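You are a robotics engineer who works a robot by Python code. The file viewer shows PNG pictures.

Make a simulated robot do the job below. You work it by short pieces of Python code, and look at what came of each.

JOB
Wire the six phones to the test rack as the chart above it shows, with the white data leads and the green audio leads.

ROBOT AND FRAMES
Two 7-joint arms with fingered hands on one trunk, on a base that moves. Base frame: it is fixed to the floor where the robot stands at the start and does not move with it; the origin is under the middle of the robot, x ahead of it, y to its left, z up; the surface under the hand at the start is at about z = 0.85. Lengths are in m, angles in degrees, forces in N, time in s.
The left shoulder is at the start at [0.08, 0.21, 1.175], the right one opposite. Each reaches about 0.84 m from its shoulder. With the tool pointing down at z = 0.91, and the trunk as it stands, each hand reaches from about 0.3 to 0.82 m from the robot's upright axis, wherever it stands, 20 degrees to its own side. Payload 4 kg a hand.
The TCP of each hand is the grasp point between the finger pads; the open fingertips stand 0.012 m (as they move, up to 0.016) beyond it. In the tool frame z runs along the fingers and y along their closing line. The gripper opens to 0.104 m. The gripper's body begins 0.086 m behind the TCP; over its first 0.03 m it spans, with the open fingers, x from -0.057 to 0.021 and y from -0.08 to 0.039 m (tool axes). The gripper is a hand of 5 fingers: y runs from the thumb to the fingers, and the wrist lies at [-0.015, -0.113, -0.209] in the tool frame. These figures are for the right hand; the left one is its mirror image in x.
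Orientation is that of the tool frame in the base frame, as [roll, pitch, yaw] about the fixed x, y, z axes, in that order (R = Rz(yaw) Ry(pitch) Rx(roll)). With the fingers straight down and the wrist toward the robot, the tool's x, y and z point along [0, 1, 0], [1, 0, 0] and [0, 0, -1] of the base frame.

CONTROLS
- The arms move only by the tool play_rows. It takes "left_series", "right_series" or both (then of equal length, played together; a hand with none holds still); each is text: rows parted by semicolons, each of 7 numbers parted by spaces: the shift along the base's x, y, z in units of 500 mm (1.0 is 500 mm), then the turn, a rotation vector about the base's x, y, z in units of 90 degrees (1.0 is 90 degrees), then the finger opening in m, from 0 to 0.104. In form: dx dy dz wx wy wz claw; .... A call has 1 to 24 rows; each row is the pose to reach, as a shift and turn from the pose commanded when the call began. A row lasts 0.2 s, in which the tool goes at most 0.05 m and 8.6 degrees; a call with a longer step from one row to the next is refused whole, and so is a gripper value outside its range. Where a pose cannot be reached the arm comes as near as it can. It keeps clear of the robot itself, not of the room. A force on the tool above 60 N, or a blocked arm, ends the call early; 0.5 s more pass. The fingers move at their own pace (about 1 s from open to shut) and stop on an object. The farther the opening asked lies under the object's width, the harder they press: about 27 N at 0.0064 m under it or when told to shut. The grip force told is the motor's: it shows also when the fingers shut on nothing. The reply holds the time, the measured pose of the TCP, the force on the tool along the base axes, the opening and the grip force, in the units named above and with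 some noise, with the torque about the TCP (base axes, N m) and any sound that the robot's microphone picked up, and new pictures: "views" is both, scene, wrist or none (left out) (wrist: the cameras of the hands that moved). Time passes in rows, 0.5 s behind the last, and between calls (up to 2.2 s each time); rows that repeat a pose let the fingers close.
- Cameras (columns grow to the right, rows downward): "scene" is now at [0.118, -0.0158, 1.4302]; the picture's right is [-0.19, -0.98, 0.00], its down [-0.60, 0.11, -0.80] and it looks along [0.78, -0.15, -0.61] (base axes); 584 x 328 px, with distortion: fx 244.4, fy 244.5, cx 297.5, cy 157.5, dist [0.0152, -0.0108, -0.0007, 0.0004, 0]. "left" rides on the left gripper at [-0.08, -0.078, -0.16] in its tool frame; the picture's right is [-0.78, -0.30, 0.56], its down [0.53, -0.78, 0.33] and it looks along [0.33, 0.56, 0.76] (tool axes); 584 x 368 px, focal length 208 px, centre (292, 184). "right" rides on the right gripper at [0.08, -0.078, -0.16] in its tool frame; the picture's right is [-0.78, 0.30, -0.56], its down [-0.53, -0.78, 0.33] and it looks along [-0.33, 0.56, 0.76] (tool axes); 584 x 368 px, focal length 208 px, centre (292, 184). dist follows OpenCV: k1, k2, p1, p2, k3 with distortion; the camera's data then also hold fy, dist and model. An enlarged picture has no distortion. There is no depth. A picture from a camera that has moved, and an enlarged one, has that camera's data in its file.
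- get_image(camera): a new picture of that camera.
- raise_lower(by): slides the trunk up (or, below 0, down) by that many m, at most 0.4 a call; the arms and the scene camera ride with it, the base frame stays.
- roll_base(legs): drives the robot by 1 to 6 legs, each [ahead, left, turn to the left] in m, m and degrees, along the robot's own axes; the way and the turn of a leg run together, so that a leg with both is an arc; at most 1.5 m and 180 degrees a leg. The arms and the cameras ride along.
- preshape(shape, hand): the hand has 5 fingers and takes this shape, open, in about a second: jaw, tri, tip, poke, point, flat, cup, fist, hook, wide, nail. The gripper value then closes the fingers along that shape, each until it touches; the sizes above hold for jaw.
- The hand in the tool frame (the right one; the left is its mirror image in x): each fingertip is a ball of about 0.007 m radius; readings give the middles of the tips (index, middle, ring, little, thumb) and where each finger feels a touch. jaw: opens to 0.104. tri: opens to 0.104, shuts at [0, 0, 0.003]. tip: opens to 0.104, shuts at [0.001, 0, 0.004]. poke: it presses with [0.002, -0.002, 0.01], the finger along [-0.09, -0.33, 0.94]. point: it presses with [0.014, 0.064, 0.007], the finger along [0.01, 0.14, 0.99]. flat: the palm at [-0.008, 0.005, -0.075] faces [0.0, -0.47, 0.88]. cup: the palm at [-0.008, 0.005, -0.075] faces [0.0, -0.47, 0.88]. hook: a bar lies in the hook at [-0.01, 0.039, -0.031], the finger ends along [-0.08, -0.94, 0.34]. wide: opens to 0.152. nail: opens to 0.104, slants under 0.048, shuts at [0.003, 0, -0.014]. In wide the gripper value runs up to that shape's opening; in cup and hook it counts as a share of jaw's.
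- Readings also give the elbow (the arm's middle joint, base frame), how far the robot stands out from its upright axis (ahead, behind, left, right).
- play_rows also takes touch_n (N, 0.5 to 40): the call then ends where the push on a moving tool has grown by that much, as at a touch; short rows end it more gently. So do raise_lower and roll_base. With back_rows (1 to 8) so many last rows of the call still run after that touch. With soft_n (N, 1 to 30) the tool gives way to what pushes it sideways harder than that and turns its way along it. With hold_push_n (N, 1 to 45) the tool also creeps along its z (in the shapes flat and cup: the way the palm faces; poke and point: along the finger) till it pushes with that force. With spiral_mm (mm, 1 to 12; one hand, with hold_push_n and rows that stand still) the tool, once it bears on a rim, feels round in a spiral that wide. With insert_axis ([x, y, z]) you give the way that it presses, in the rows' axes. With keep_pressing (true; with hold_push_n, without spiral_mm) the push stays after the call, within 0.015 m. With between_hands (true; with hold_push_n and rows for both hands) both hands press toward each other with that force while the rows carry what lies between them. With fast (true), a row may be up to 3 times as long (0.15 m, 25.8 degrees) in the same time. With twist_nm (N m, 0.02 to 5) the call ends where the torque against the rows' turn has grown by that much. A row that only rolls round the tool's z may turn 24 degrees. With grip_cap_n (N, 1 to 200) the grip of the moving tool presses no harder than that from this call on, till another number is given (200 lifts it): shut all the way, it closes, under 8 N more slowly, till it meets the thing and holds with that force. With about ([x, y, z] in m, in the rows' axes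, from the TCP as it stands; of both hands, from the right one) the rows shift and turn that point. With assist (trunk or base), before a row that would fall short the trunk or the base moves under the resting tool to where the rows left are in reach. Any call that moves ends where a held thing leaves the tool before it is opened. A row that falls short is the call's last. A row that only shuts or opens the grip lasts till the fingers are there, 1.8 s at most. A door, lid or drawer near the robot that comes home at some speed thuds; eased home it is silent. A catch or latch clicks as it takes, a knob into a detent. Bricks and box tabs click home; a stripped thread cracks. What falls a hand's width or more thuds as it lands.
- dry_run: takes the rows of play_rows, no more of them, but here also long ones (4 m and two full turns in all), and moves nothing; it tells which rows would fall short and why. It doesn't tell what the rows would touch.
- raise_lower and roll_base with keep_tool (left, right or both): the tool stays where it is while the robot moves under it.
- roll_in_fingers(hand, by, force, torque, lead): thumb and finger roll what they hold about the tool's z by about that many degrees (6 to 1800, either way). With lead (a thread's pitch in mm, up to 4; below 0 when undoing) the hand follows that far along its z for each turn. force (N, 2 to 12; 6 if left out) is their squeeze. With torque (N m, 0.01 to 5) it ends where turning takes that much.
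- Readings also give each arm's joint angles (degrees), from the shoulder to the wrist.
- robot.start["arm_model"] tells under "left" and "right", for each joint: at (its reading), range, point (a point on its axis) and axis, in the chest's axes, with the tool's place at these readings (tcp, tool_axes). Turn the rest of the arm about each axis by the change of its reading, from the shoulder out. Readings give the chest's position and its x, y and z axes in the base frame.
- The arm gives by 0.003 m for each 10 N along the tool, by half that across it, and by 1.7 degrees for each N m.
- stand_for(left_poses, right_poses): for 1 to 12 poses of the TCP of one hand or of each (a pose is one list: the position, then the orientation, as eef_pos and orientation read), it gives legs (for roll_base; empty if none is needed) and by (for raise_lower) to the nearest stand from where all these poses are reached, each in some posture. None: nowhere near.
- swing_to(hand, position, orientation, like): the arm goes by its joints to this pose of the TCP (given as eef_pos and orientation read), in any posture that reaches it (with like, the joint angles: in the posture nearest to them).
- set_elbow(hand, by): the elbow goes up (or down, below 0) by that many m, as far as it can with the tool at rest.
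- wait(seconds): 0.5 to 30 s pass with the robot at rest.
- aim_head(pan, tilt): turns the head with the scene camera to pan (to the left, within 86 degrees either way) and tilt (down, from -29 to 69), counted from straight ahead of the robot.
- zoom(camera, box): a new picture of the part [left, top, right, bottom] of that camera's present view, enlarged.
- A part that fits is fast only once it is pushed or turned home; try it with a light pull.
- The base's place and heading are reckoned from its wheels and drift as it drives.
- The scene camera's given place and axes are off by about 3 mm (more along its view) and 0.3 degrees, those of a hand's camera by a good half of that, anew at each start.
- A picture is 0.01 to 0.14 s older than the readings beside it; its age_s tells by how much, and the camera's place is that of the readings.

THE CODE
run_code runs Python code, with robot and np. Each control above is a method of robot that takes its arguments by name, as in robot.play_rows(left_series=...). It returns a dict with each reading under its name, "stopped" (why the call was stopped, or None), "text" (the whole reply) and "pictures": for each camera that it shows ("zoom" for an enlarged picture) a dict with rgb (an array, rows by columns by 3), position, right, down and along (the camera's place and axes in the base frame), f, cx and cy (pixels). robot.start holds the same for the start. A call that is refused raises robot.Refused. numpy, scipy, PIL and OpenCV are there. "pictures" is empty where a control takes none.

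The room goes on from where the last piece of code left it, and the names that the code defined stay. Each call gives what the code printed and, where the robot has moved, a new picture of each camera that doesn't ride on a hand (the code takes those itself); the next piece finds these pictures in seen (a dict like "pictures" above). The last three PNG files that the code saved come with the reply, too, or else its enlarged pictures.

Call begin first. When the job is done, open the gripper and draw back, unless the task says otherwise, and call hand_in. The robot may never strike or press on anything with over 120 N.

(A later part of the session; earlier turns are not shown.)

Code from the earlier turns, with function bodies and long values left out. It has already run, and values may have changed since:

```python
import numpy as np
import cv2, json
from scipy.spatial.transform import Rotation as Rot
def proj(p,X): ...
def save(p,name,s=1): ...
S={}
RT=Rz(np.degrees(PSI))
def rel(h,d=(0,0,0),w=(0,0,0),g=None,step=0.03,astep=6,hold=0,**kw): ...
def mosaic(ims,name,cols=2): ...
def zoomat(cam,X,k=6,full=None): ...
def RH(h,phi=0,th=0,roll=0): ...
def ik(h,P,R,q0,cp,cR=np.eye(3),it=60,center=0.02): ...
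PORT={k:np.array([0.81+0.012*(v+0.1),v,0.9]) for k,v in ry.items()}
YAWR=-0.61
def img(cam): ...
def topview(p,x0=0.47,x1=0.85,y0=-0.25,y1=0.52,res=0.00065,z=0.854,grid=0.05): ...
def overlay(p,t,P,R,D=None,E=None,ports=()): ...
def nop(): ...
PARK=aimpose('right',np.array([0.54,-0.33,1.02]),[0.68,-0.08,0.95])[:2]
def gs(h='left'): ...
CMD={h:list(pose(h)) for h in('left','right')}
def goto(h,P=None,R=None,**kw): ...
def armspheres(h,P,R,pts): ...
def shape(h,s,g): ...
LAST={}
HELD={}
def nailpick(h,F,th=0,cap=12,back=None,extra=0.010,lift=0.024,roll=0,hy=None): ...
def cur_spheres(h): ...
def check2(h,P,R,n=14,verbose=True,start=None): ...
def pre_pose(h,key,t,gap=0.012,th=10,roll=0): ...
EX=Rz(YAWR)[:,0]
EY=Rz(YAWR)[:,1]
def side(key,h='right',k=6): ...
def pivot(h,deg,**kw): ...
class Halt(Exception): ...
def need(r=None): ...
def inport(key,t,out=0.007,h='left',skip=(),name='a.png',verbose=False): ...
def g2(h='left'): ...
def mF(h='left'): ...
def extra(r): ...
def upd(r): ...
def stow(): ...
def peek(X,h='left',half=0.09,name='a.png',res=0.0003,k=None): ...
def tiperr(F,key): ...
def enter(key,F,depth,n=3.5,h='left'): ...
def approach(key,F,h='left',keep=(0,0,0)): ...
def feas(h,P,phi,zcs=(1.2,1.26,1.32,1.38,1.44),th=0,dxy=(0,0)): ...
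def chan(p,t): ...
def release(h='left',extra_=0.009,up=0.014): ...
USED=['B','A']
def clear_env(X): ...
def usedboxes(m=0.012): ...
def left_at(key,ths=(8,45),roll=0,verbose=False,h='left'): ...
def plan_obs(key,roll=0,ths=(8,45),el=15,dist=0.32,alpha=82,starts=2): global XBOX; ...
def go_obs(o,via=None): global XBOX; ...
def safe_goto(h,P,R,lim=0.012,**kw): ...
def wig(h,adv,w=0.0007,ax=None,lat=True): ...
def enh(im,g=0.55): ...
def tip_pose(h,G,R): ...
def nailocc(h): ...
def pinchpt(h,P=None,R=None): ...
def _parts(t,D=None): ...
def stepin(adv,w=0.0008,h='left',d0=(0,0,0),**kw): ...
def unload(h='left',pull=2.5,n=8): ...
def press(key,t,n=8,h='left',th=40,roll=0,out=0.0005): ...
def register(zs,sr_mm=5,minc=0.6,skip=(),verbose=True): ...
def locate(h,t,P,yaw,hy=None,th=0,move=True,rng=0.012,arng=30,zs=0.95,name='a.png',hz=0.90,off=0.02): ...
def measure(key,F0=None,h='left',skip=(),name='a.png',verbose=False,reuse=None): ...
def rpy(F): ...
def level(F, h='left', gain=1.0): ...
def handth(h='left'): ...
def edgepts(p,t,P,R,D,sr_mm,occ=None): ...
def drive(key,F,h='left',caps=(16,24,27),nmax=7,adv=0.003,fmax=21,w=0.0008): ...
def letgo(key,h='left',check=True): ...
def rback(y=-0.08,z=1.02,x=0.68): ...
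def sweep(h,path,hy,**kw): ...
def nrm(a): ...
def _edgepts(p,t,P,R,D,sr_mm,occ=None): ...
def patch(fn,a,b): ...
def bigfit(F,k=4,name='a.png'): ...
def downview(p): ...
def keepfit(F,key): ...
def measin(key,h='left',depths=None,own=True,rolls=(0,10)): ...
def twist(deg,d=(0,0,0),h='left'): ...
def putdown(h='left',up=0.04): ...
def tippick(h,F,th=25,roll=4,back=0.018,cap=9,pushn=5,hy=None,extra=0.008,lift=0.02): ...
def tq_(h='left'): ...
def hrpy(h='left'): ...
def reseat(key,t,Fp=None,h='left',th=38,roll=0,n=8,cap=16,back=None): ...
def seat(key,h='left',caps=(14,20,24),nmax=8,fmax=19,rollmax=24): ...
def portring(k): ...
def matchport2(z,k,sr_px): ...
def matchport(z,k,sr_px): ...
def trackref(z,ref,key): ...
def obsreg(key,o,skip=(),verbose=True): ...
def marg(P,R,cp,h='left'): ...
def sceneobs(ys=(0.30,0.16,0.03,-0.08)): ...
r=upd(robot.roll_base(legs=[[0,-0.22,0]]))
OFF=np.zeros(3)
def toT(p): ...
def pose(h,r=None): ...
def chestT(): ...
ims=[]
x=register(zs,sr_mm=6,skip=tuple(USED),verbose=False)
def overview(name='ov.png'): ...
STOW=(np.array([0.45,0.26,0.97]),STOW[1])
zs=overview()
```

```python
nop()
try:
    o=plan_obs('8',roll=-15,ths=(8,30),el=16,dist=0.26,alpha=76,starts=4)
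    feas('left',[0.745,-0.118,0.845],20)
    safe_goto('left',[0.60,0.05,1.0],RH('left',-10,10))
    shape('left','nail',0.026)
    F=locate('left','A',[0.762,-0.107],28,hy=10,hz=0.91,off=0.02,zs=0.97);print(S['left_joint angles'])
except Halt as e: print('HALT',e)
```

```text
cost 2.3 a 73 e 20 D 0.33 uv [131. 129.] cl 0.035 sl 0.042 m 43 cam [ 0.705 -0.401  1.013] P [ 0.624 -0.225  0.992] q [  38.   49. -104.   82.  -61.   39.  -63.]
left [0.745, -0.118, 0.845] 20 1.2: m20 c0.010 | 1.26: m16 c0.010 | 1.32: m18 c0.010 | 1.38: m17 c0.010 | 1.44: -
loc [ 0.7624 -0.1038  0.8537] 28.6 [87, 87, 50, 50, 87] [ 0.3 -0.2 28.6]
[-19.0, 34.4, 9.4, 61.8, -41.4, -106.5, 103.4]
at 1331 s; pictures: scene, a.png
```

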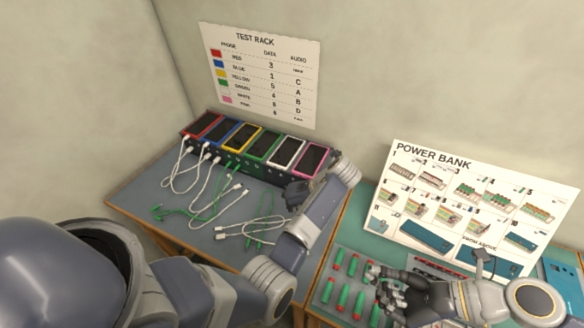

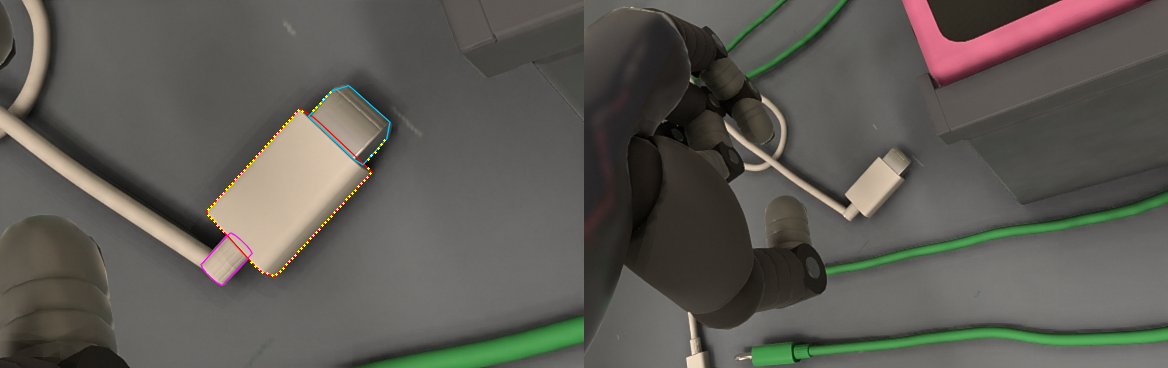

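```python
nop()
def toport(key,o,th=12,gap=0.018,roll=0,dz=-0.002):
    go_obs(o);P,R=pre_pose('left',key,HELD['left']['t'],gap,th,roll);P=P+[0,0,dz]
    W,q=check2('left',P,R,verbose=False)
    if W[0]>0.002 or W[3]<0.012: print(W);raise Halt('prepos')
    goto('left',P+[-0.012,0,0.012],R,step=0.02);need();goto('left',P,R,step=0.01,hold=1);need();gs()
    F=measure(key,name=None,verbose=True);return measure(key,F,name=None)
try:
    W,q=check2('left',[0.742,-0.113,0.846],RH('left',20,0))
    if W[0]>0.002 or W[1]<3: raise Halt('reach')
    ok=nailpick('left',F,cap=8,back=0.0205,hy=20);ims=list(LAST['pk'])
    if ok:
        safe_goto('left',[0.735,-0.10,0.895],RH('left',-2,10),step=0.015,lim=0.0)
        F=toport('8',o);ims=LAST['fit']+ims+[overlay(F['views'][1],'A',F['P'],F['R'],ports=['8','7','6'])]
except Halt as e: print('HALT',e)
mosaic(ims,'a.png')
```

```text
check2 left err 0.0000 marg 12 env -0.012 other 0.029 q [-34.  52.  72.  39. -89. -83. 113.]
 P [ 0.7422 -0.1115  0.8436] F [-0.9  1.   0.3] w 0.0256 g 0.0 I [-0.0013, 0.0201, -0.0142] T [-0.0015, -0.0218, -0.0156] touch [None, None, None, None, None]
 P [ 0.7424 -0.112   0.8431] F [-0.4  0.8  2.7] w 0.0118 g 4.6 I [-0.0042, 0.0119, -0.014] T [-0.0036, -0.0141, -0.0149] touch [[-0.0043, 0.0093, -0.0115], None, None, None, [-0.0032, -0.0098, -0.0136]]
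 P [ 0.7431 -0.1126  0.8659] F [ 0.2  0.1 -0.2] w 0.0114 g 4.9 I [-0.0042, 0.0119, -0.014] T [-0.0036, -0.0141, -0.0149] touch [[-0.0037, 0.0067, -0.0134], None, None, None, [-0.0029, -0.0094, -0.0126]]
 P [ 0.7431 -0.1126  0.8657] F [ 0.1 -0.1  0.1] w 0.0105 g 8.2 I [-0.0027, 0.0116, -0.0138] T [-0.0036, -0.0141, -0.0149] touch [[-0.0023, 0.0071, -0.0118], None, None, None, [-0.0021, -0.0095, -0.011]]
[np.float64(5.178019636506373e-16), np.float64(51.663245594991906), np.float64(0.03478724242140155), np.float64(-0.04178230590651269)]
HALT no observer path
at 1341 s; pictures: scene, a.png
```

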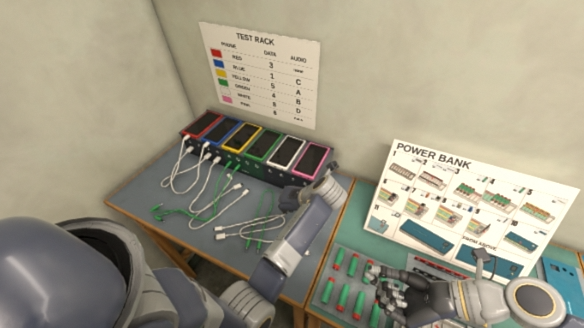

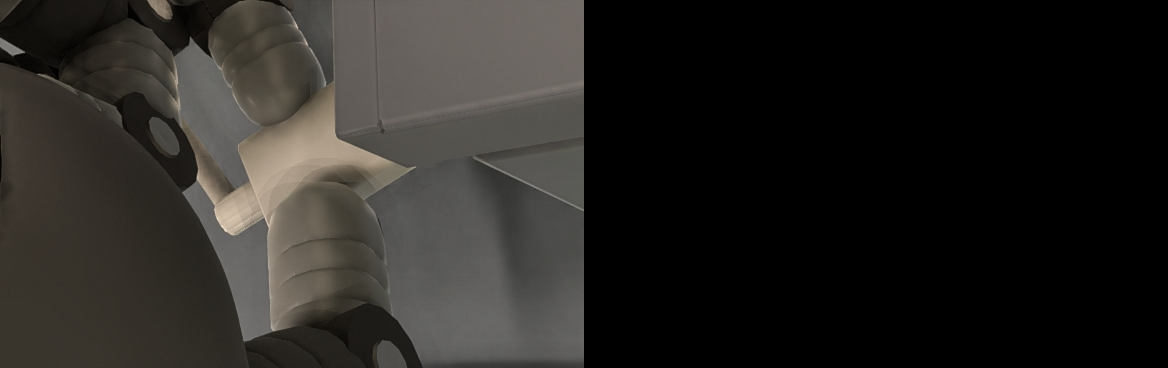

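```python
nop()
def left_at(key,ths=(8,45),roll=0,verbose=False,h='left'):
    cp,cR=chestT();out=[];rolls=roll if isinstance(roll,(tuple,list)) else (0,roll)
    for th in ths:
        for r in rolls:
            R=RH(h,YAWR,th,r);P=PORT[key]-EX*0.035;P0,R0=CMD[h];q=S[h+'_joint angles'];w=Rot.from_matrix(R@R0.T).as_rotvec()
            for s in(0.33,0.66,1): q,e,m,pts=ik(h,P0+(P-P0)*s,Rot.from_rotvec(w*s).as_matrix()@R0,q,cp,cR,it=20,center=0.004)
            out.append(armspheres(h,P,R,pts))
            if verbose or e>0.001 or m<10: print('  th',th,'roll',r,'err %.3f marg %.0f'%(e,m))
    if np.linalg.norm(CMD[h][0]-PORT[key])<0.13: out.append(cur_spheres(h))
    return np.concatenate([o[0] for o in out]),np.concatenate([o[1] for o in out])
print(S['left_joint angles'],cur_spheres('left')[0][17:].round(2))
o=plan_obs('8',roll=(0,-17),ths=(12,),el=14,dist=0.33,alpha=76,starts=6)
```

```text
[-18.2, 22.4, 7.0, 74.1, -40.9, -92.7, 99.5] [[ 0.39 -0.15  1.04]
 [ 0.44 -0.16  1.05]
 [ 0.48 -0.17  1.06]
 [ 0.53 -0.18  1.07]
 [ 0.58 -0.19  1.08]
 [ 0.63 -0.2   1.09]
 [ 0.68 -0.21  1.1 ]]
cost 0.8 a 75 e 18 D 0.36 uv [130. 152.] cl 0.035 sl 0.040 m 39 cam [ 0.705 -0.434  1.013] P [ 0.623 -0.259  0.984] q [  43.   52. -108.   84.  -61.   41.  -62.]
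at 1341 s; pictures: none, as the robot has not moved
```

```python
nop()
try:
    F=toport('8',o);ims=LAST['fit']+[overlay(F['views'][1],'A',F['P'],F['R'],ports=['8','7','6'])]
except Halt as e: print('HALT',e)
mosaic(ims,'a.png')
```

```text
P [ 0.7599 -0.0992  0.8855] F [-0.3  0.   0.2] w 0.0104 g 7.6 I [-0.0027, 0.0116, -0.0138] T [-0.0036, -0.0141, -0.0149] touch [[-0.0031, 0.0064, -0.0118], None, None, None, [-0.0012, -0.0088, -0.012]]
reg [ 1.7 -1.  -0.4  3.2 -0.4  0.5] 5:0.33 6:0.27 7:0.17 8:0.13 D:0.30 5:0.19 6:0.10 7:0.24 8:0.33
regscreen [-0.8 -3.6 -2.7  3.2  0.4 -0.3] [57, 106] [162, 162, 54]
  fit re 0 n [48, 63] [90, 87, 85] in 0.93 sl 1.0 pinch [-20.5  -1.8  -2.6]  tip-port mm [-20.64  -0.3    2.07] rpy [ 3.9 -8.7  2. ]
  fit re 0 n [49, 62] [90, 90, 89] in 0.94 sl 1.0 pinch [-20.5  -1.8  -2.6]  tip-port mm [-20.65  -0.31   2.08] rpy [ 3.9 -8.7  2. ]
at 1344 s; pictures: scene, a.png
```

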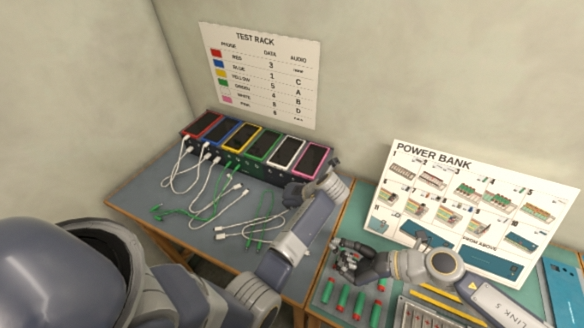

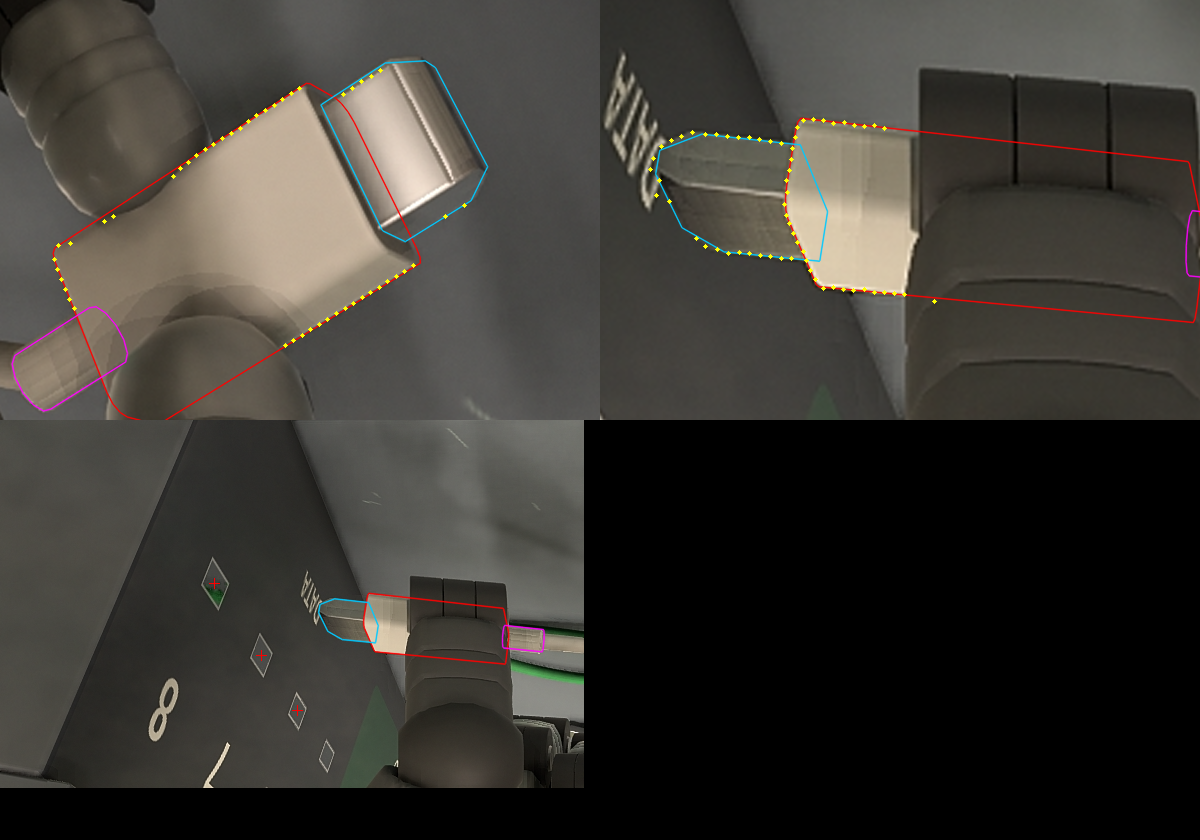

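```python
nop()
def tipin(key,F,keep=(-1,-3.5,0),th=14):
    F=approach(key,F,keep=keep);gs();print(hrpy());ims=list(LAST['fit']);t=F['t']
    r=enter(key,F,{'A':0.006,'C':0.005,'J':0.007}[t],n=3);g2()
    if t=='A':
        a=th-handth();rel('left',(0.001,0,-np.radians(rpy(F)[1])*0.027*0.7))
        if a>1: pivot('left',a)
    F=measin(key,rolls=(-3,7),depths={'A':(0.0015,0.003),'C':(0.001,0.0025),'J':(0.002,0.004,0.006)}[t]);mosaic(ims+LAST['fit'],'a.png');return F
try: F=tipin('8',F)
except Halt as e: print('HALT',e);mosaic(LAST['fit'],'a.png')
```

```text
fit re 1 n [48, 68] [95, 94, 93] in 0.96 sl 0.9 pinch [-19.5  -1.6  -1.7]  tip-port mm [-11.88  -0.13   0.01] rpy [-1.1 -2.9 -0.3]
  fit re 1 n [45, 64] [92, 91, 91] in 0.95 sl 0.9 pinch [-20.4  -3.1  -1.2]  tip-port mm [-5.06  0.36 -0.37] rpy [-1.2 -3.8  0.3]
  fit re 1 n [48, 64] [95, 94, 94] in 0.96 sl 0.8 pinch [-20.1  -1.8  -2.3]  tip-port mm [-2.51  0.55 -0.62] rpy [ 1.1 -3.1  0.9]
  fit re 1 n [47, 65] [97, 96, 96] in 0.98 sl 0.7 pinch [-19.7  -0.7  -0.6]  tip-port mm [-2.32  0.02 -0.5 ] rpy [ 2.1 -2.8  0.8]
 P [ 0.7778 -0.0993  0.8858] F [0.5 0.1 0.2] w 0.0102 g 8.0 I [-0.0033, 0.0112, -0.0141] T [-0.0027, -0.0147, -0.0147] touch [[-0.0004, 0.0063, -0.0114], None, None, None, [-0.0024, -0.0098, -0.0113]]
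[-5.  -7.6 -2.1]
push stopped in row 7 (left hand): the force on the tool changed  [] P [ 0.7813 -0.0988  0.8864] F [-0.8  0.2 -1.1] w 0.0097 g 7.8 I [-0.0033, 0.0112, -0.0141] T [-0.0018, -0.0151, -0.0133] touch [[-0.0011, 0.0063, -0.0101], None, None, None, [0.0006, -0.009, -0.0096]]
 P [ 0.7813 -0.0988  0.8864] F [-0.8  0.2 -1.1] T [-0.03 -0.03  0.  ] w 0.0097 g 7.8 tI [-0.0011, 0.0063, -0.0101] tT [0.0006, -0.009, -0.0096] 
  in n [47, 60] [84, 84, 83] sl 1.2 pinch [-19.5   0.4  -0.4]  tip-port mm [ 0.93 -0.15 -0.08] rpy [16.4  0.1  3.4]
at 1350 s; pictures: scene, a.png
```

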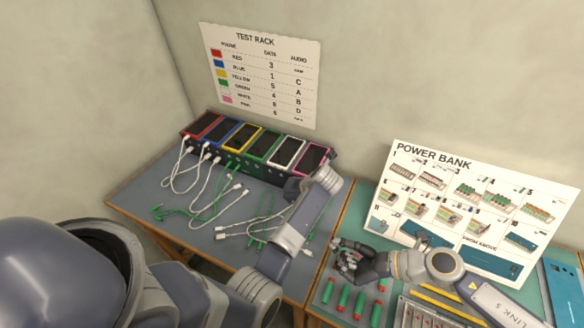

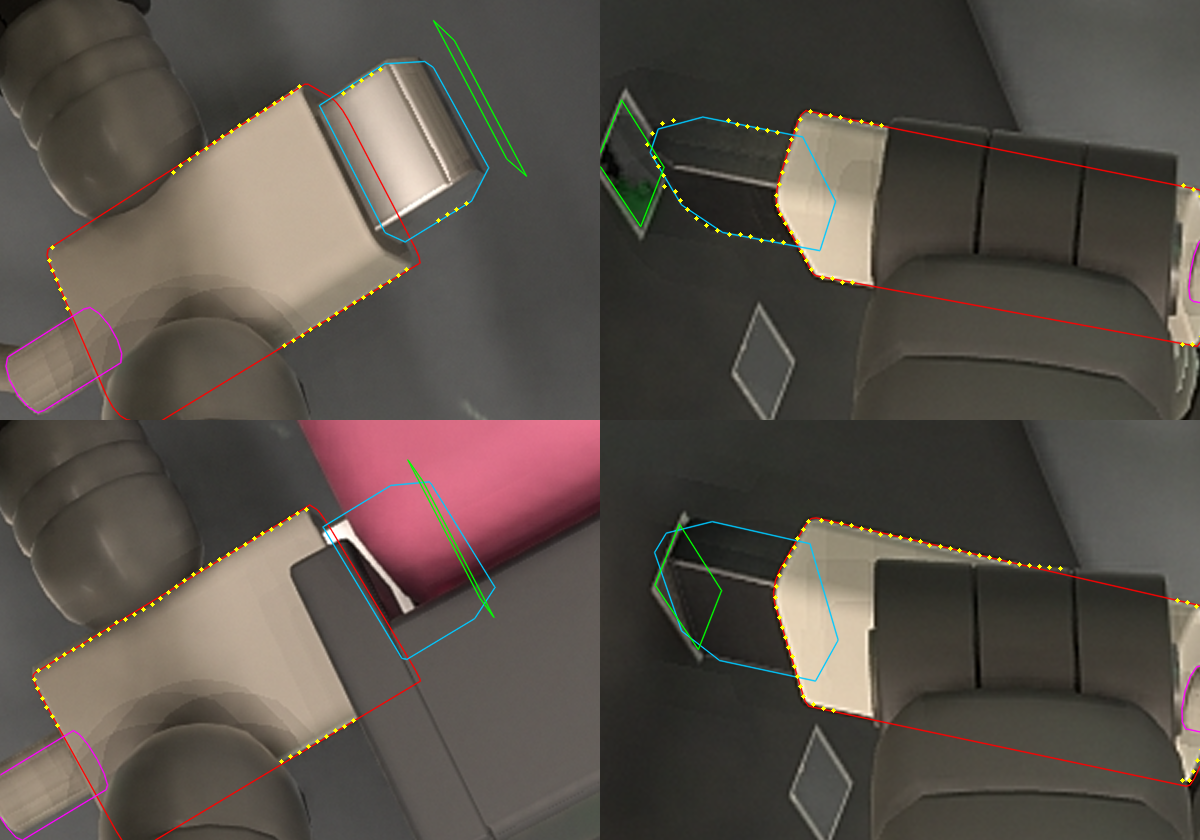

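```python
nop()
twist(-15,(0.0015,0.0005,0));F=measin('8',rolls=(-3,5),depths=(0.0015,0.003))
if tiperr(F,'8')[0]>0.001: snap=seat('8',caps=(15,23,27),rollmax=28,fmax=20)
else: mosaic(LAST['fit'],'a.png')
```

```text
twist F [-2.6  1.2 -0.3] 
  in n [50, 67] [97, 97, 96] sl 1.3 pinch [-18.4  -0.3   0.1]  tip-port mm [ 2.07 -0.14 -0.04] rpy [2.8 0.2 2.1]
  F [-5.2  1.1 -0.4] g 15.2 T [-0.002, -0.0139, -0.0141]  
  in n [43, 63] [83, 83, 82] sl 1.3 pinch [-16.9  -0.8  -1. ]  tip-port mm [ 2.89 -0.24  0.02] rpy [ 1.1 -2.2 -0.3]
  F [-7.4 -0.  -0.2] g 22.8 T [-0.0014, -0.0136, -0.0137]  
  in n [35, 51] [65, 64, 58] sl 1.4 pinch [-17.9  -0.5  -2.3]  tip-port mm [ 3.99 -0.46  0.22] rpy [ 2.7 -2.  -2.7]
  F [-10.5   0.   -0.6] g 27.4 T [-0.0014, -0.0136, -0.0137]  
  in n [30, 54] [68, 67, 54] sl 1.3 pinch [-15.8  -0.9  -1.3]  tip-port mm [ 4.46 -0.79  0.33] rpy [ 2.  -2.7 -3.4]
  F [-11.7  -0.4  -0. ] g 27.0 T [-0.0014, -0.0136, -0.0137]  
  in n [26, 52] [65, 51, 45] sl 1.4 pinch [-15.6  -1.2  -1.5]  tip-port mm [ 6.76 -1.46  0.6 ] rpy [ 1.6 -2.7 -4.5]
   >> ['heard: snap']
  F [-12.9  -1.2  -0.1] g 26.9 T [-0.002, -0.0141, -0.0143] snap 
  in n [24, 70] [81] sl 1.3 pinch [-15.3  -0.9  -1. ]  tip-port mm [ 8.68 -0.97  0.34] rpy [ 2.9 -1.2 -2. ]
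 P [ 0.7941 -0.1005  0.8874] F [-12.9  -1.2  -0.1] w 0.0059 g 26.9 I [-0.0034, 0.0097, -0.013] T [-0.002, -0.0141, -0.0143] touch [[-0.0043, 0.0057, -0.0113], None, None, None, [-0.0021, -0.0089, -0.0084]]
snap True [-20.4 -13.9   1.7]
at 1359 s; pictures: scene, a.png
```

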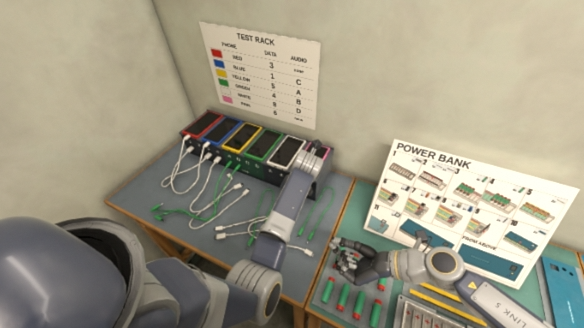

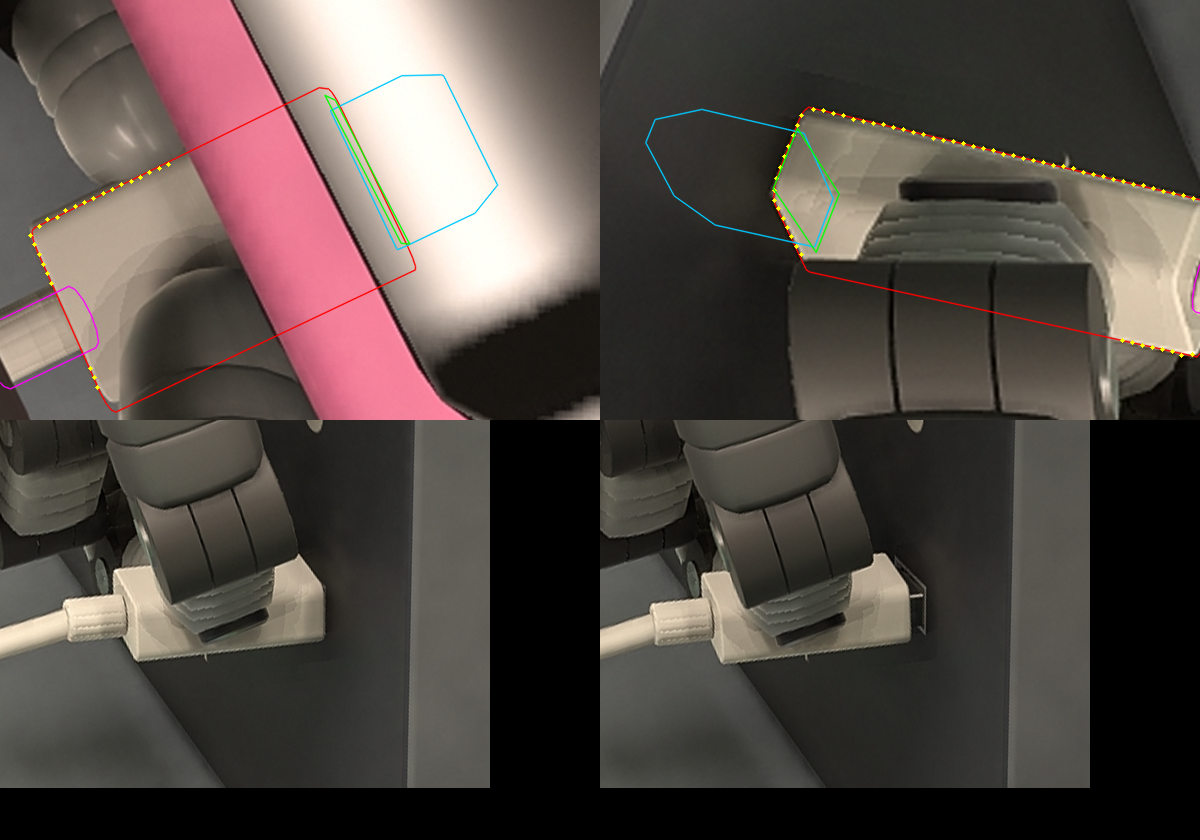

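```python
nop()
def letgo(key,h='left',check=True,extra_=0.009):
    t=HELD[h]['t'];F_=mF(h);f=-F_@EX
    rel(h,-EX*np.clip((f-3)*0.0005,0.0003,0.005)+np.clip(np.array([0,F_[1],F_[2]])*0.0004,-0.002,0.002),step=0.003)
    release(h,extra_);CMD[h]=list(pose(h))
    if key not in USED: USED.append(key)
    if check:
        P,R=CMD[h][0]+[-0.012,0,0],Rot.from_rotvec(-EY*np.radians(14)).as_matrix()@CMD[h][1];W,_=check2(h,P,R,verbose=False,n=3)
        if W[3]>0.015: goto(h,P,R,hold=1)
        Fp=inport(key,t,0.0005,h=h,name=None);bigfit(Fp);return Fp
def stow():
    P0,R0=CMD['left']
    safe_goto('left',[min(P0[0],0.72),P0[1],max(P0[2],1.0)],R0,lim=-0.01)
    safe_goto('left',[0.60,max(P0[1],0.15),1.01],RH('left',-20,20));safe_goto('left',*STOW)
stepin(0.001,w=0.0005)
Fp=letgo('8');stow();zs=overview()
```

```text
F [-15.1  -2.1  -0.4] g 27.0 T [-0.0046, -0.0137, -0.0135]  
  inport 8: face-port mm [-0.03  0.03  0.05] rpy [ 2.7 -0.3  0.1] n [95, 103] [178, 178, 178] off [-0.  -3.1 -1. ]
at 1373 s; pictures: scene, a.png, ov.png
```

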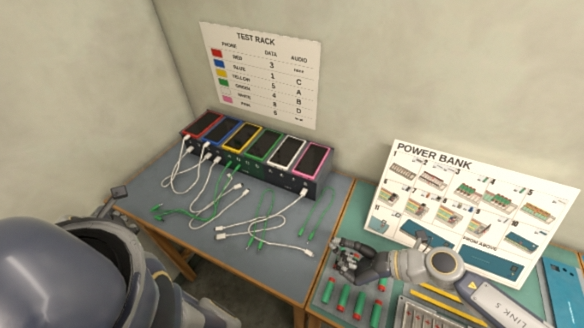

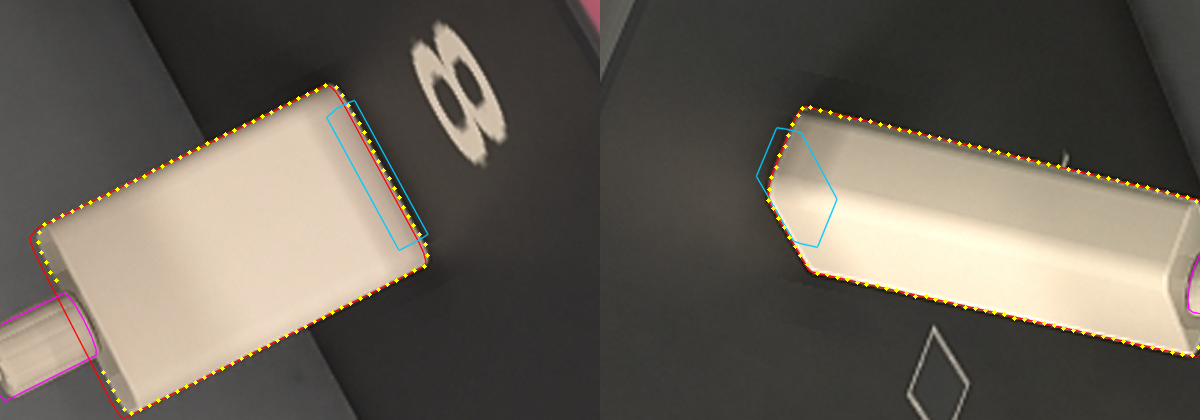

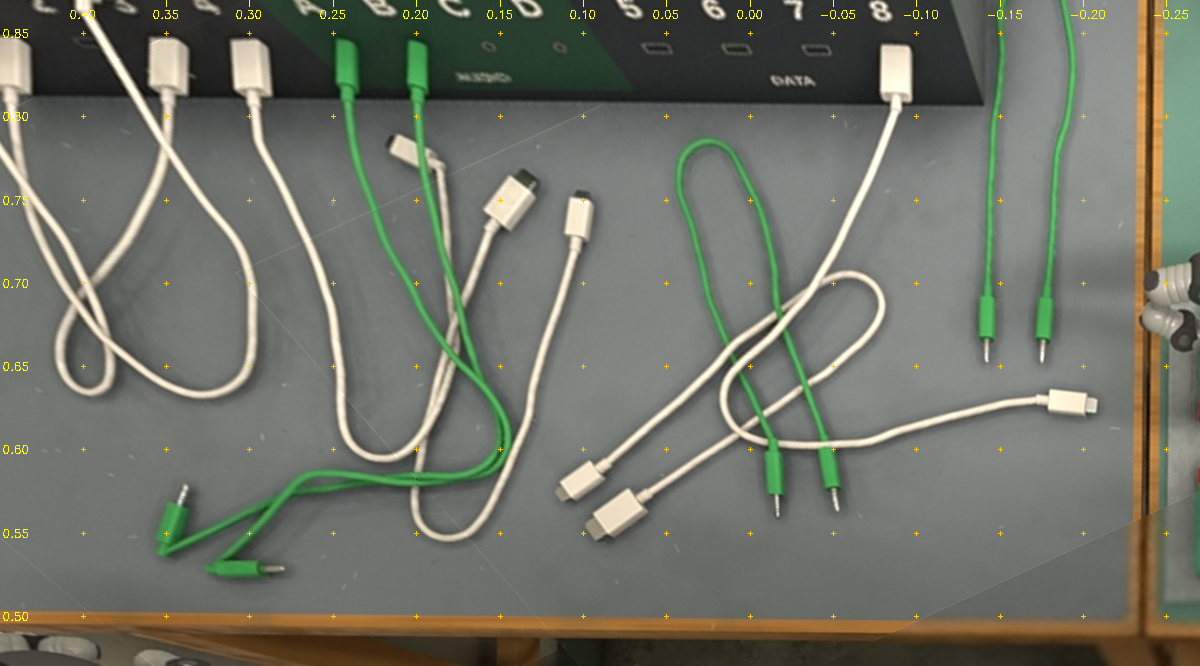

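```python
nop()
try:
    safe_goto('left',[0.62,0.14,1.0],RH('left',-10,10))
    shape('left','nail',0.0224)
    F=locate('left','C',[0.747,0.10],-3,hz=0.915,off=0.02,zs=0.97)
    im=peek([0.73,0.13],half=0.065,name=None);mosaic(LAST['loc']+[im],'a.png')
except Halt as e: print('HALT',e)
```

```text
loc [0.7491 0.1037 0.853 ] -8.6 [62, 61, 38, 32, 60] [-0.1 -1.1 -8.6]
at 1378 s; pictures: scene, a.png
```

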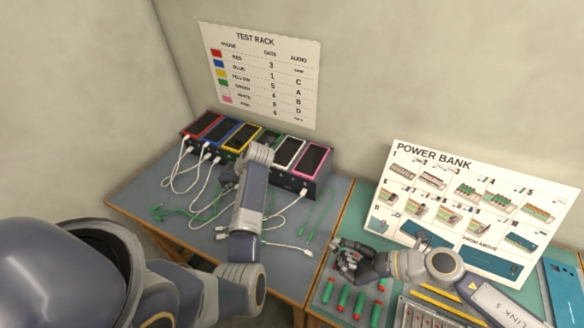

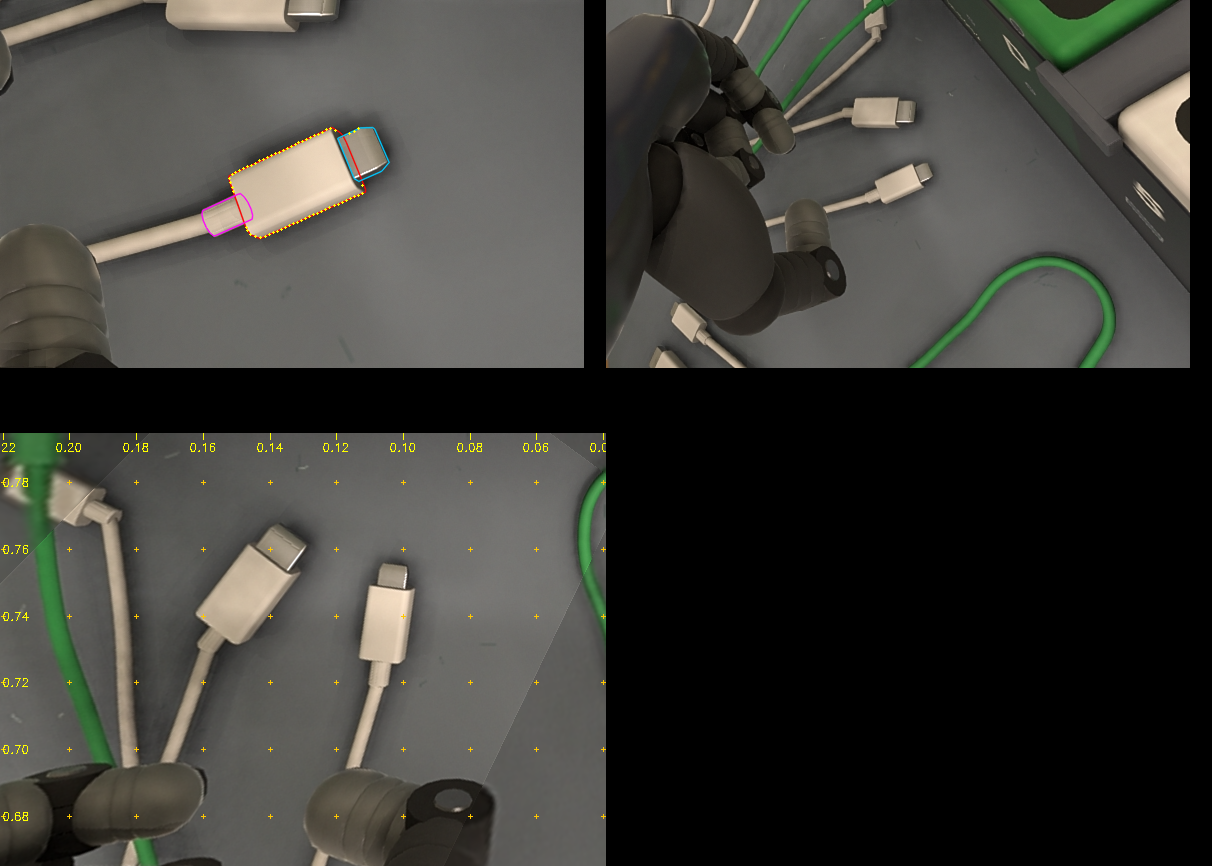

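```python
nop()
try:
    F['P']=F['P']+[0,-0.001,0]
    ok=nailpick('left',F,cap=8,back=0.0175,hy=4,extra=0.009);ims=list(LAST['pk'])
    if ok:
        safe_goto('left',[0.70,0.07,0.90],RH('left',-10,3),step=0.02,lim=0.0)
        safe_goto('left',[0.65,-0.06,0.94],RH('left',-25,5),step=0.02);gs()
        safe_goto('left',[0.73,-0.085,0.955],RH('left',-5,6),step=0.02);gs()
except Halt as e: print('HALT',e)
mosaic(ims,'a.png')
```

```text
P [0.7305 0.1036 0.8432] F [-0.1 -0.3  0.6] w 0.0219 g 0.0 I [-0.0029, 0.0175, -0.0146] T [-0.0025, -0.0184, -0.0149] touch [None, None, None, None, None]
 P [0.7306 0.1035 0.8427] F [-0.4  0.6  2.7] w 0.0088 g 5.0 I [-0.0042, 0.0104, -0.0141] T [-0.0034, -0.0126, -0.0163] touch [[-0.003, 0.008, -0.0088], None, None, None, [-0.0038, -0.0082, -0.0121]]
 P [0.7304 0.1043 0.8661] F [0.7 0.  0.9] w 0.0077 g 5.4 I [-0.0041, 0.0091, -0.014] T [-0.0032, -0.0129, -0.0145] touch [[-0.0001, 0.0037, -0.01], None, None, None, [-0.0019, -0.0081, -0.0105]]
 P [0.7303 0.1043 0.866 ] F [-0.2  0.1  0. ] w 0.0056 g 8.0 I [-0.0038, 0.009, -0.0136] T [-0.0032, -0.0129, -0.0145] touch [[0.0, 0.0039, -0.0085], None, None, None, [-0.0013, -0.008, -0.0092]]
 P [ 0.6484 -0.0584  0.9394] F [0.7 0.2 0.4] w 0.0054 g 8.2 I [-0.0038, 0.009, -0.0136] T [-0.0032, -0.0129, -0.0145] touch [[0.0, 0.0039, -0.0096], None, None, None, [-0.001, -0.0072, -0.0093]]
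 P [ 0.7303 -0.0836  0.9539] F [ 0.3  0.2 -0.1] w 0.0053 g 8.0 I [-0.0038, 0.009, -0.0136] T [-0.0032, -0.0129, -0.0145] touch [[0.0, 0.0028, -0.0086], None, None, None, [-0.0006, -0.0082, -0.0076]]
at 1392 s; pictures: scene, a.png
```

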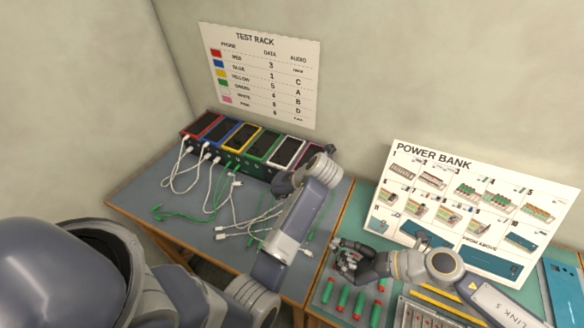

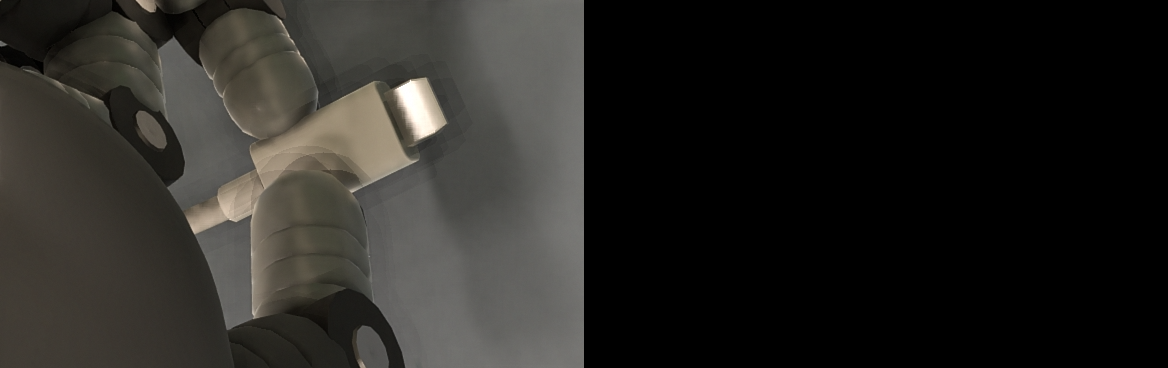

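```python
nop()
try:
    o=plan_obs('pinkC',roll=(0,-20),ths=(7,),el=14,dist=0.33,alpha=76,starts=5)
    F=toport('pinkC',o,th=6,gap=0.016,dz=0.001);ims=LAST['fit']+[overlay(F['views'][1],'C',F['P'],F['R'],ports=['pinkC','pinkJ','whiteJ'])]
except Halt as e: print('HALT',e)
mosaic(ims,'a.png')
```

```text
cost 0.2 a 74 e 14 D 0.34 uv [130. 151.] cl 0.035 sl 0.040 m 42 cam [ 0.705 -0.403  1.044] P [ 0.624 -0.228  1.016] q [  40.   52. -105.   87.  -64.   37.  -63.]
 P [ 0.7658 -0.0816  0.9518] F [0.1 0.7 0.8] w 0.0053 g 8.2 I [-0.0038, 0.009, -0.0136] T [-0.0032, -0.0129, -0.0145] touch [[-0.0014, 0.0023, -0.0087], None, None, None, [-0.0002, -0.0076, -0.0097]]
reg [ 1.9 -0.4  0.   1.5  1.   0.3] D:0.04 5:0.06 6:0.21 whiteC:0.11 whiteJ:0.24 pinkC:0.06 pinkJ:0.10 5:0.24 7:0.02 pinkC:0.11 pinkJ:0.08
regscreen [-1.  -4.7 -0.8  3.7 -1.5 -2.5] [62, 81, 118] [260, 260, 258]
  fit re 0 n [44, 39] [69, 66, 66] in 0.94 sl 0.8 pinch [-18.8  -1.7  -0.7]  tip-port mm [-16.95  -2.09   0.6 ] rpy [19.1 -1.  -2.2]
  fit re 0 n [42, 40] [67, 65, 64] in 0.95 sl -1.2 pinch [-18.7  -1.8  -0.9]  tip-port mm [-16.96  -1.98   0.51] rpy [19.6 -0.3 -1.9]
at 1394 s; pictures: scene, a.png
```

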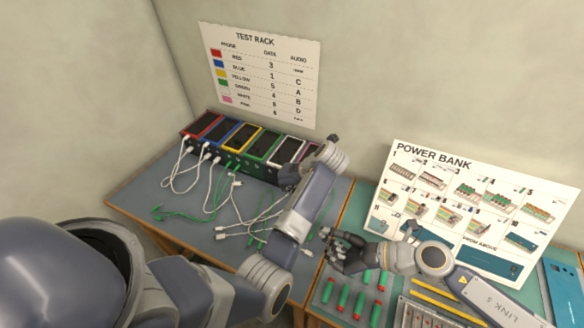

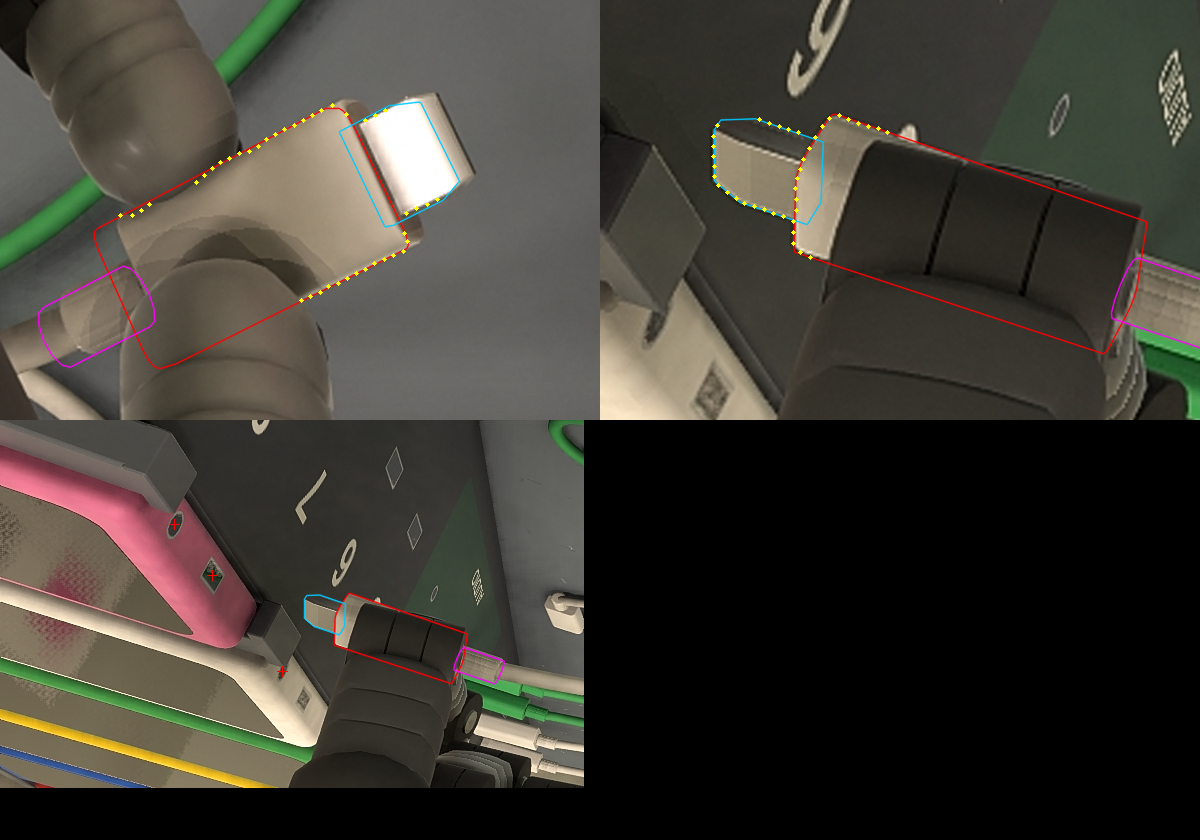

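```python
nop()
try: F=tipin('pinkC',F,keep=(-1.5,-1,0))
except Halt as e: print('HALT',e);mosaic(LAST['fit'],'a.png')
```

```text
fit re 0 n [46, 70] [97, 96, 93] in 0.97 sl 1.4 pinch [-19.1  -0.5  -0.9]  tip-port mm [-11.59   0.35  -0.6 ] rpy [-1.5 -0.6  2.3]
  fit re 0 n [47, 57] [85, 85, 85] in 0.97 sl 1.1 pinch [-17.8  -1.3  -1.5]  tip-port mm [-4.72  0.87 -0.17] rpy [-1.1 -0.9  0. ]
  fit re 0 n [49, 52] [83, 82, 82] in 0.97 sl 1.2 pinch [-18.9  -0.8  -2.6]  tip-port mm [-3.23 -0.45  0.28] rpy [-1.2 -0.8 -0.2]
 P [ 0.7799 -0.0842  0.9505] F [-0.3 -0.6 -0.6] w 0.0053 g 7.9 I [-0.0043, 0.0093, -0.0141] T [-0.0032, -0.0129, -0.0145] touch [[-0.0002, 0.0023, -0.0093], None, None, None, [-0.0006, -0.008, -0.0091]]
[-21.2  -6.1   0.9]
push stopped in row 7 (left hand): the force on the tool changed  [] P [ 0.7851 -0.0825  0.9507] F [-1.1  0.2 -0.1] w 0.0049 g 7.8 I [-0.0041, 0.0082, -0.0146] T [-0.0021, -0.0122, -0.0144] touch [[-0.0012, 0.0029, -0.0102], None, None, None, [-0.0032, -0.0087, -0.0103]]
 P [ 0.7851 -0.0825  0.9507] F [-1.1  0.2 -0.1] T [ 0.04 -0.05 -0.02] w 0.0049 g 7.8 tI [-0.0012, 0.0029, -0.0102] tT [-0.0032, -0.0087, -0.0103] 
  in n [41, 54] [81, 80, 80] sl 0.7 pinch [-18.3   1.1  -1.2]  tip-port mm [ 1.36  0.04 -0.05] rpy [ 2.9 -1.  -0.6]
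at 1400 s; pictures: scene, a.png
```

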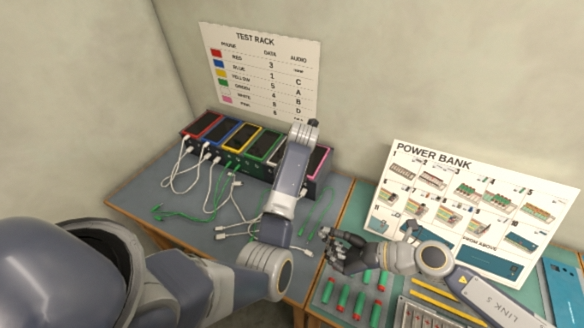

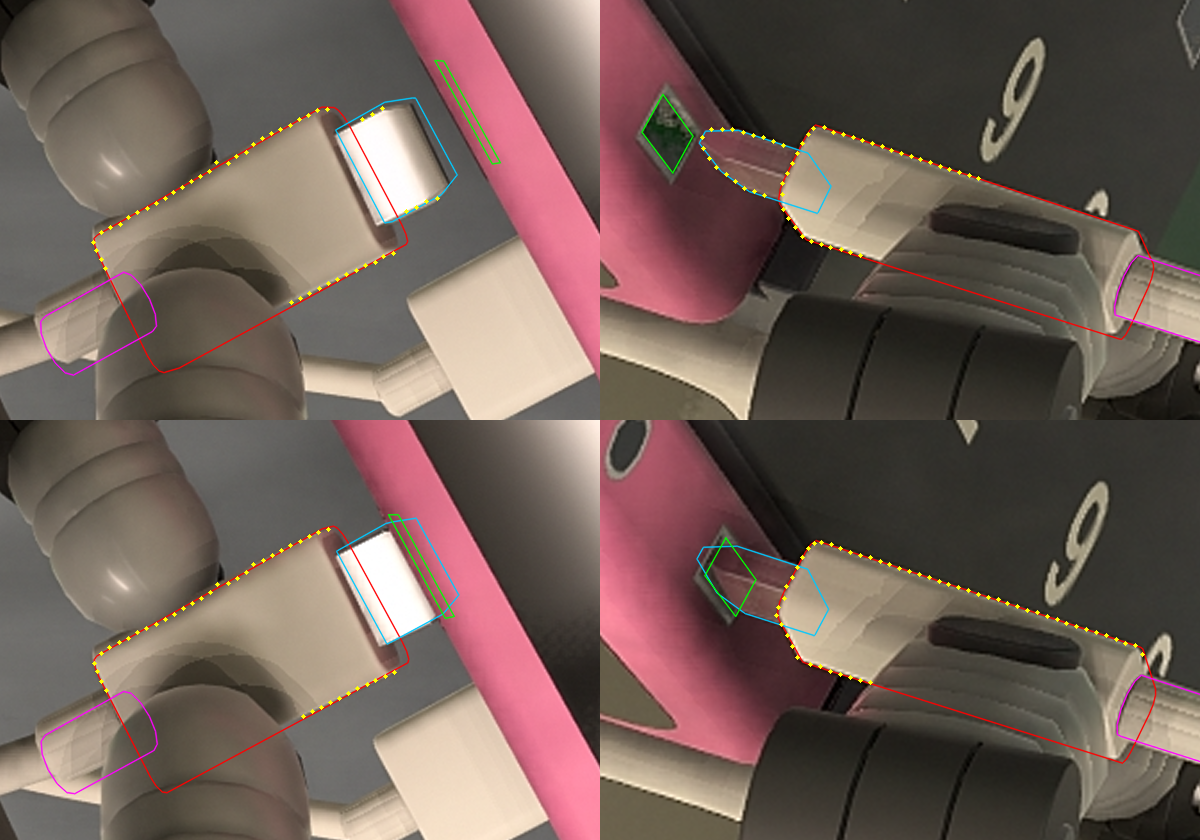

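```python
nop()
twist(-3,(0.0005,0.0002,0))
snap=seat('pinkC',rollmax=32)
```

```text
twist F [-2.   0.6 -0.1] 
  F [-7.5  1.8 -1.2] g 14.1 T [-0.0021, -0.0122, -0.0144]  
  in n [19, 56] [70, 70, 60] sl 0.0 pinch [-18.5  -0.6  -0.2]  tip-port mm [ 2.31 -1.03  1.43] rpy [10.5 -9.8 -9.8]
  twist F [-8.8 -0.1  1.5] 
  F [-0.7  1.7  0. ] g 5.3 T [-0.0029, -0.0068, -0.0177]  stopped in row 7 (left hand): the held thing left the tool; the commanded pose is now the measured one
  in n [7, 50] [44, 22, 21] sl 0.1 pinch [-13.9   5.1   1.5]  tip-port mm [ 3.15 -1.3   4.81] rpy [ -5.3 -15.5   0.7]
 P [ 0.7919 -0.0825  0.9528] F [-0.7  1.7  0. ] w 0.0004 g 5.3 I [-0.0034, 0.0056, -0.0146] T [-0.0029, -0.0068, -0.0177] touch [None, None, None, None, None]
snap False [-32.2  -5.5   2.3]
at 1405 s; pictures: scene, a.png
```

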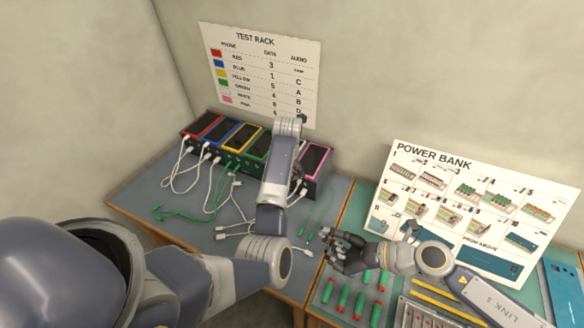

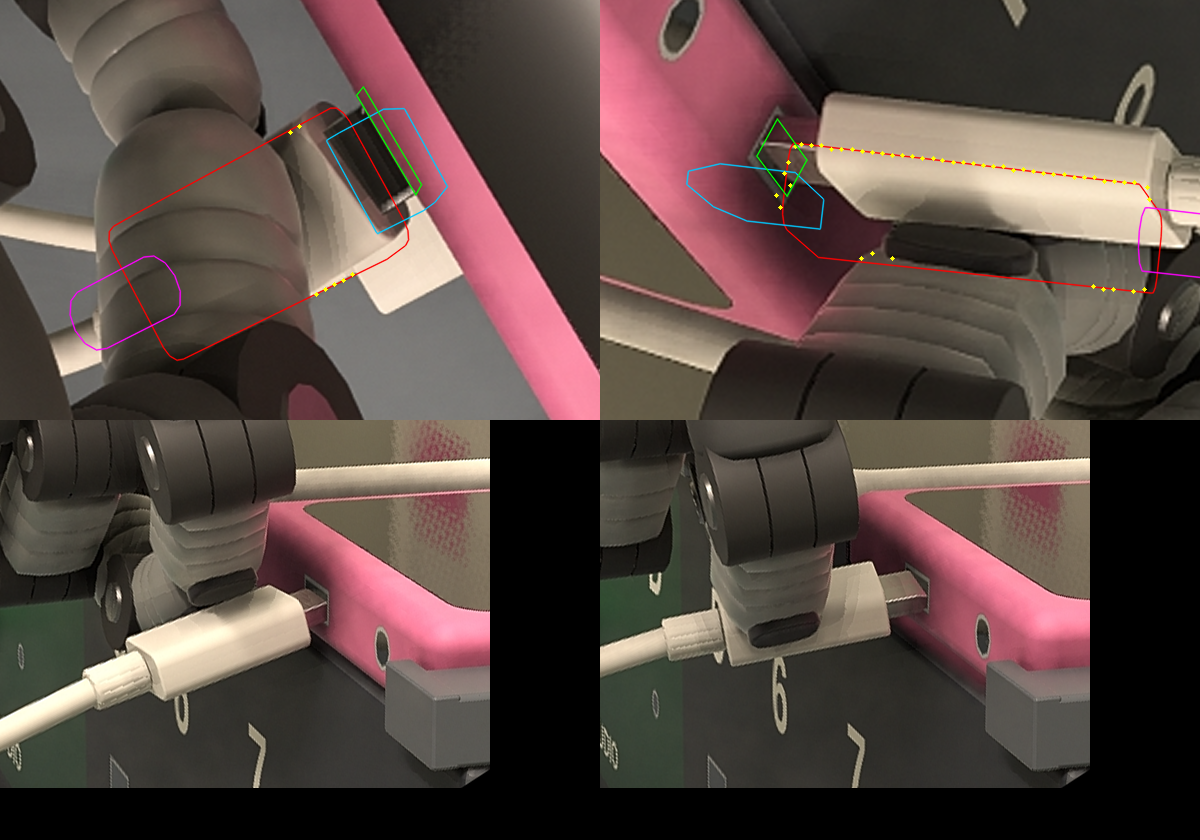

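```python
nop()
HELD.pop('left',None);CMD['left']=list(pose('left'))
rel('left',(-0.002,0.002,0.012),step=0.006,g=0.0,grip_cap_n=4)
goto('left',CMD['left'][0]+[-0.02,0,0.02],RH('left',0,25,-8),step=0.015)
mosaic([side('pinkC'),zoomat('left',PORT['pinkC']-EX*0.015,5)],'a.png')
```

```text
at 1408 s; pictures: scene, a.png
```

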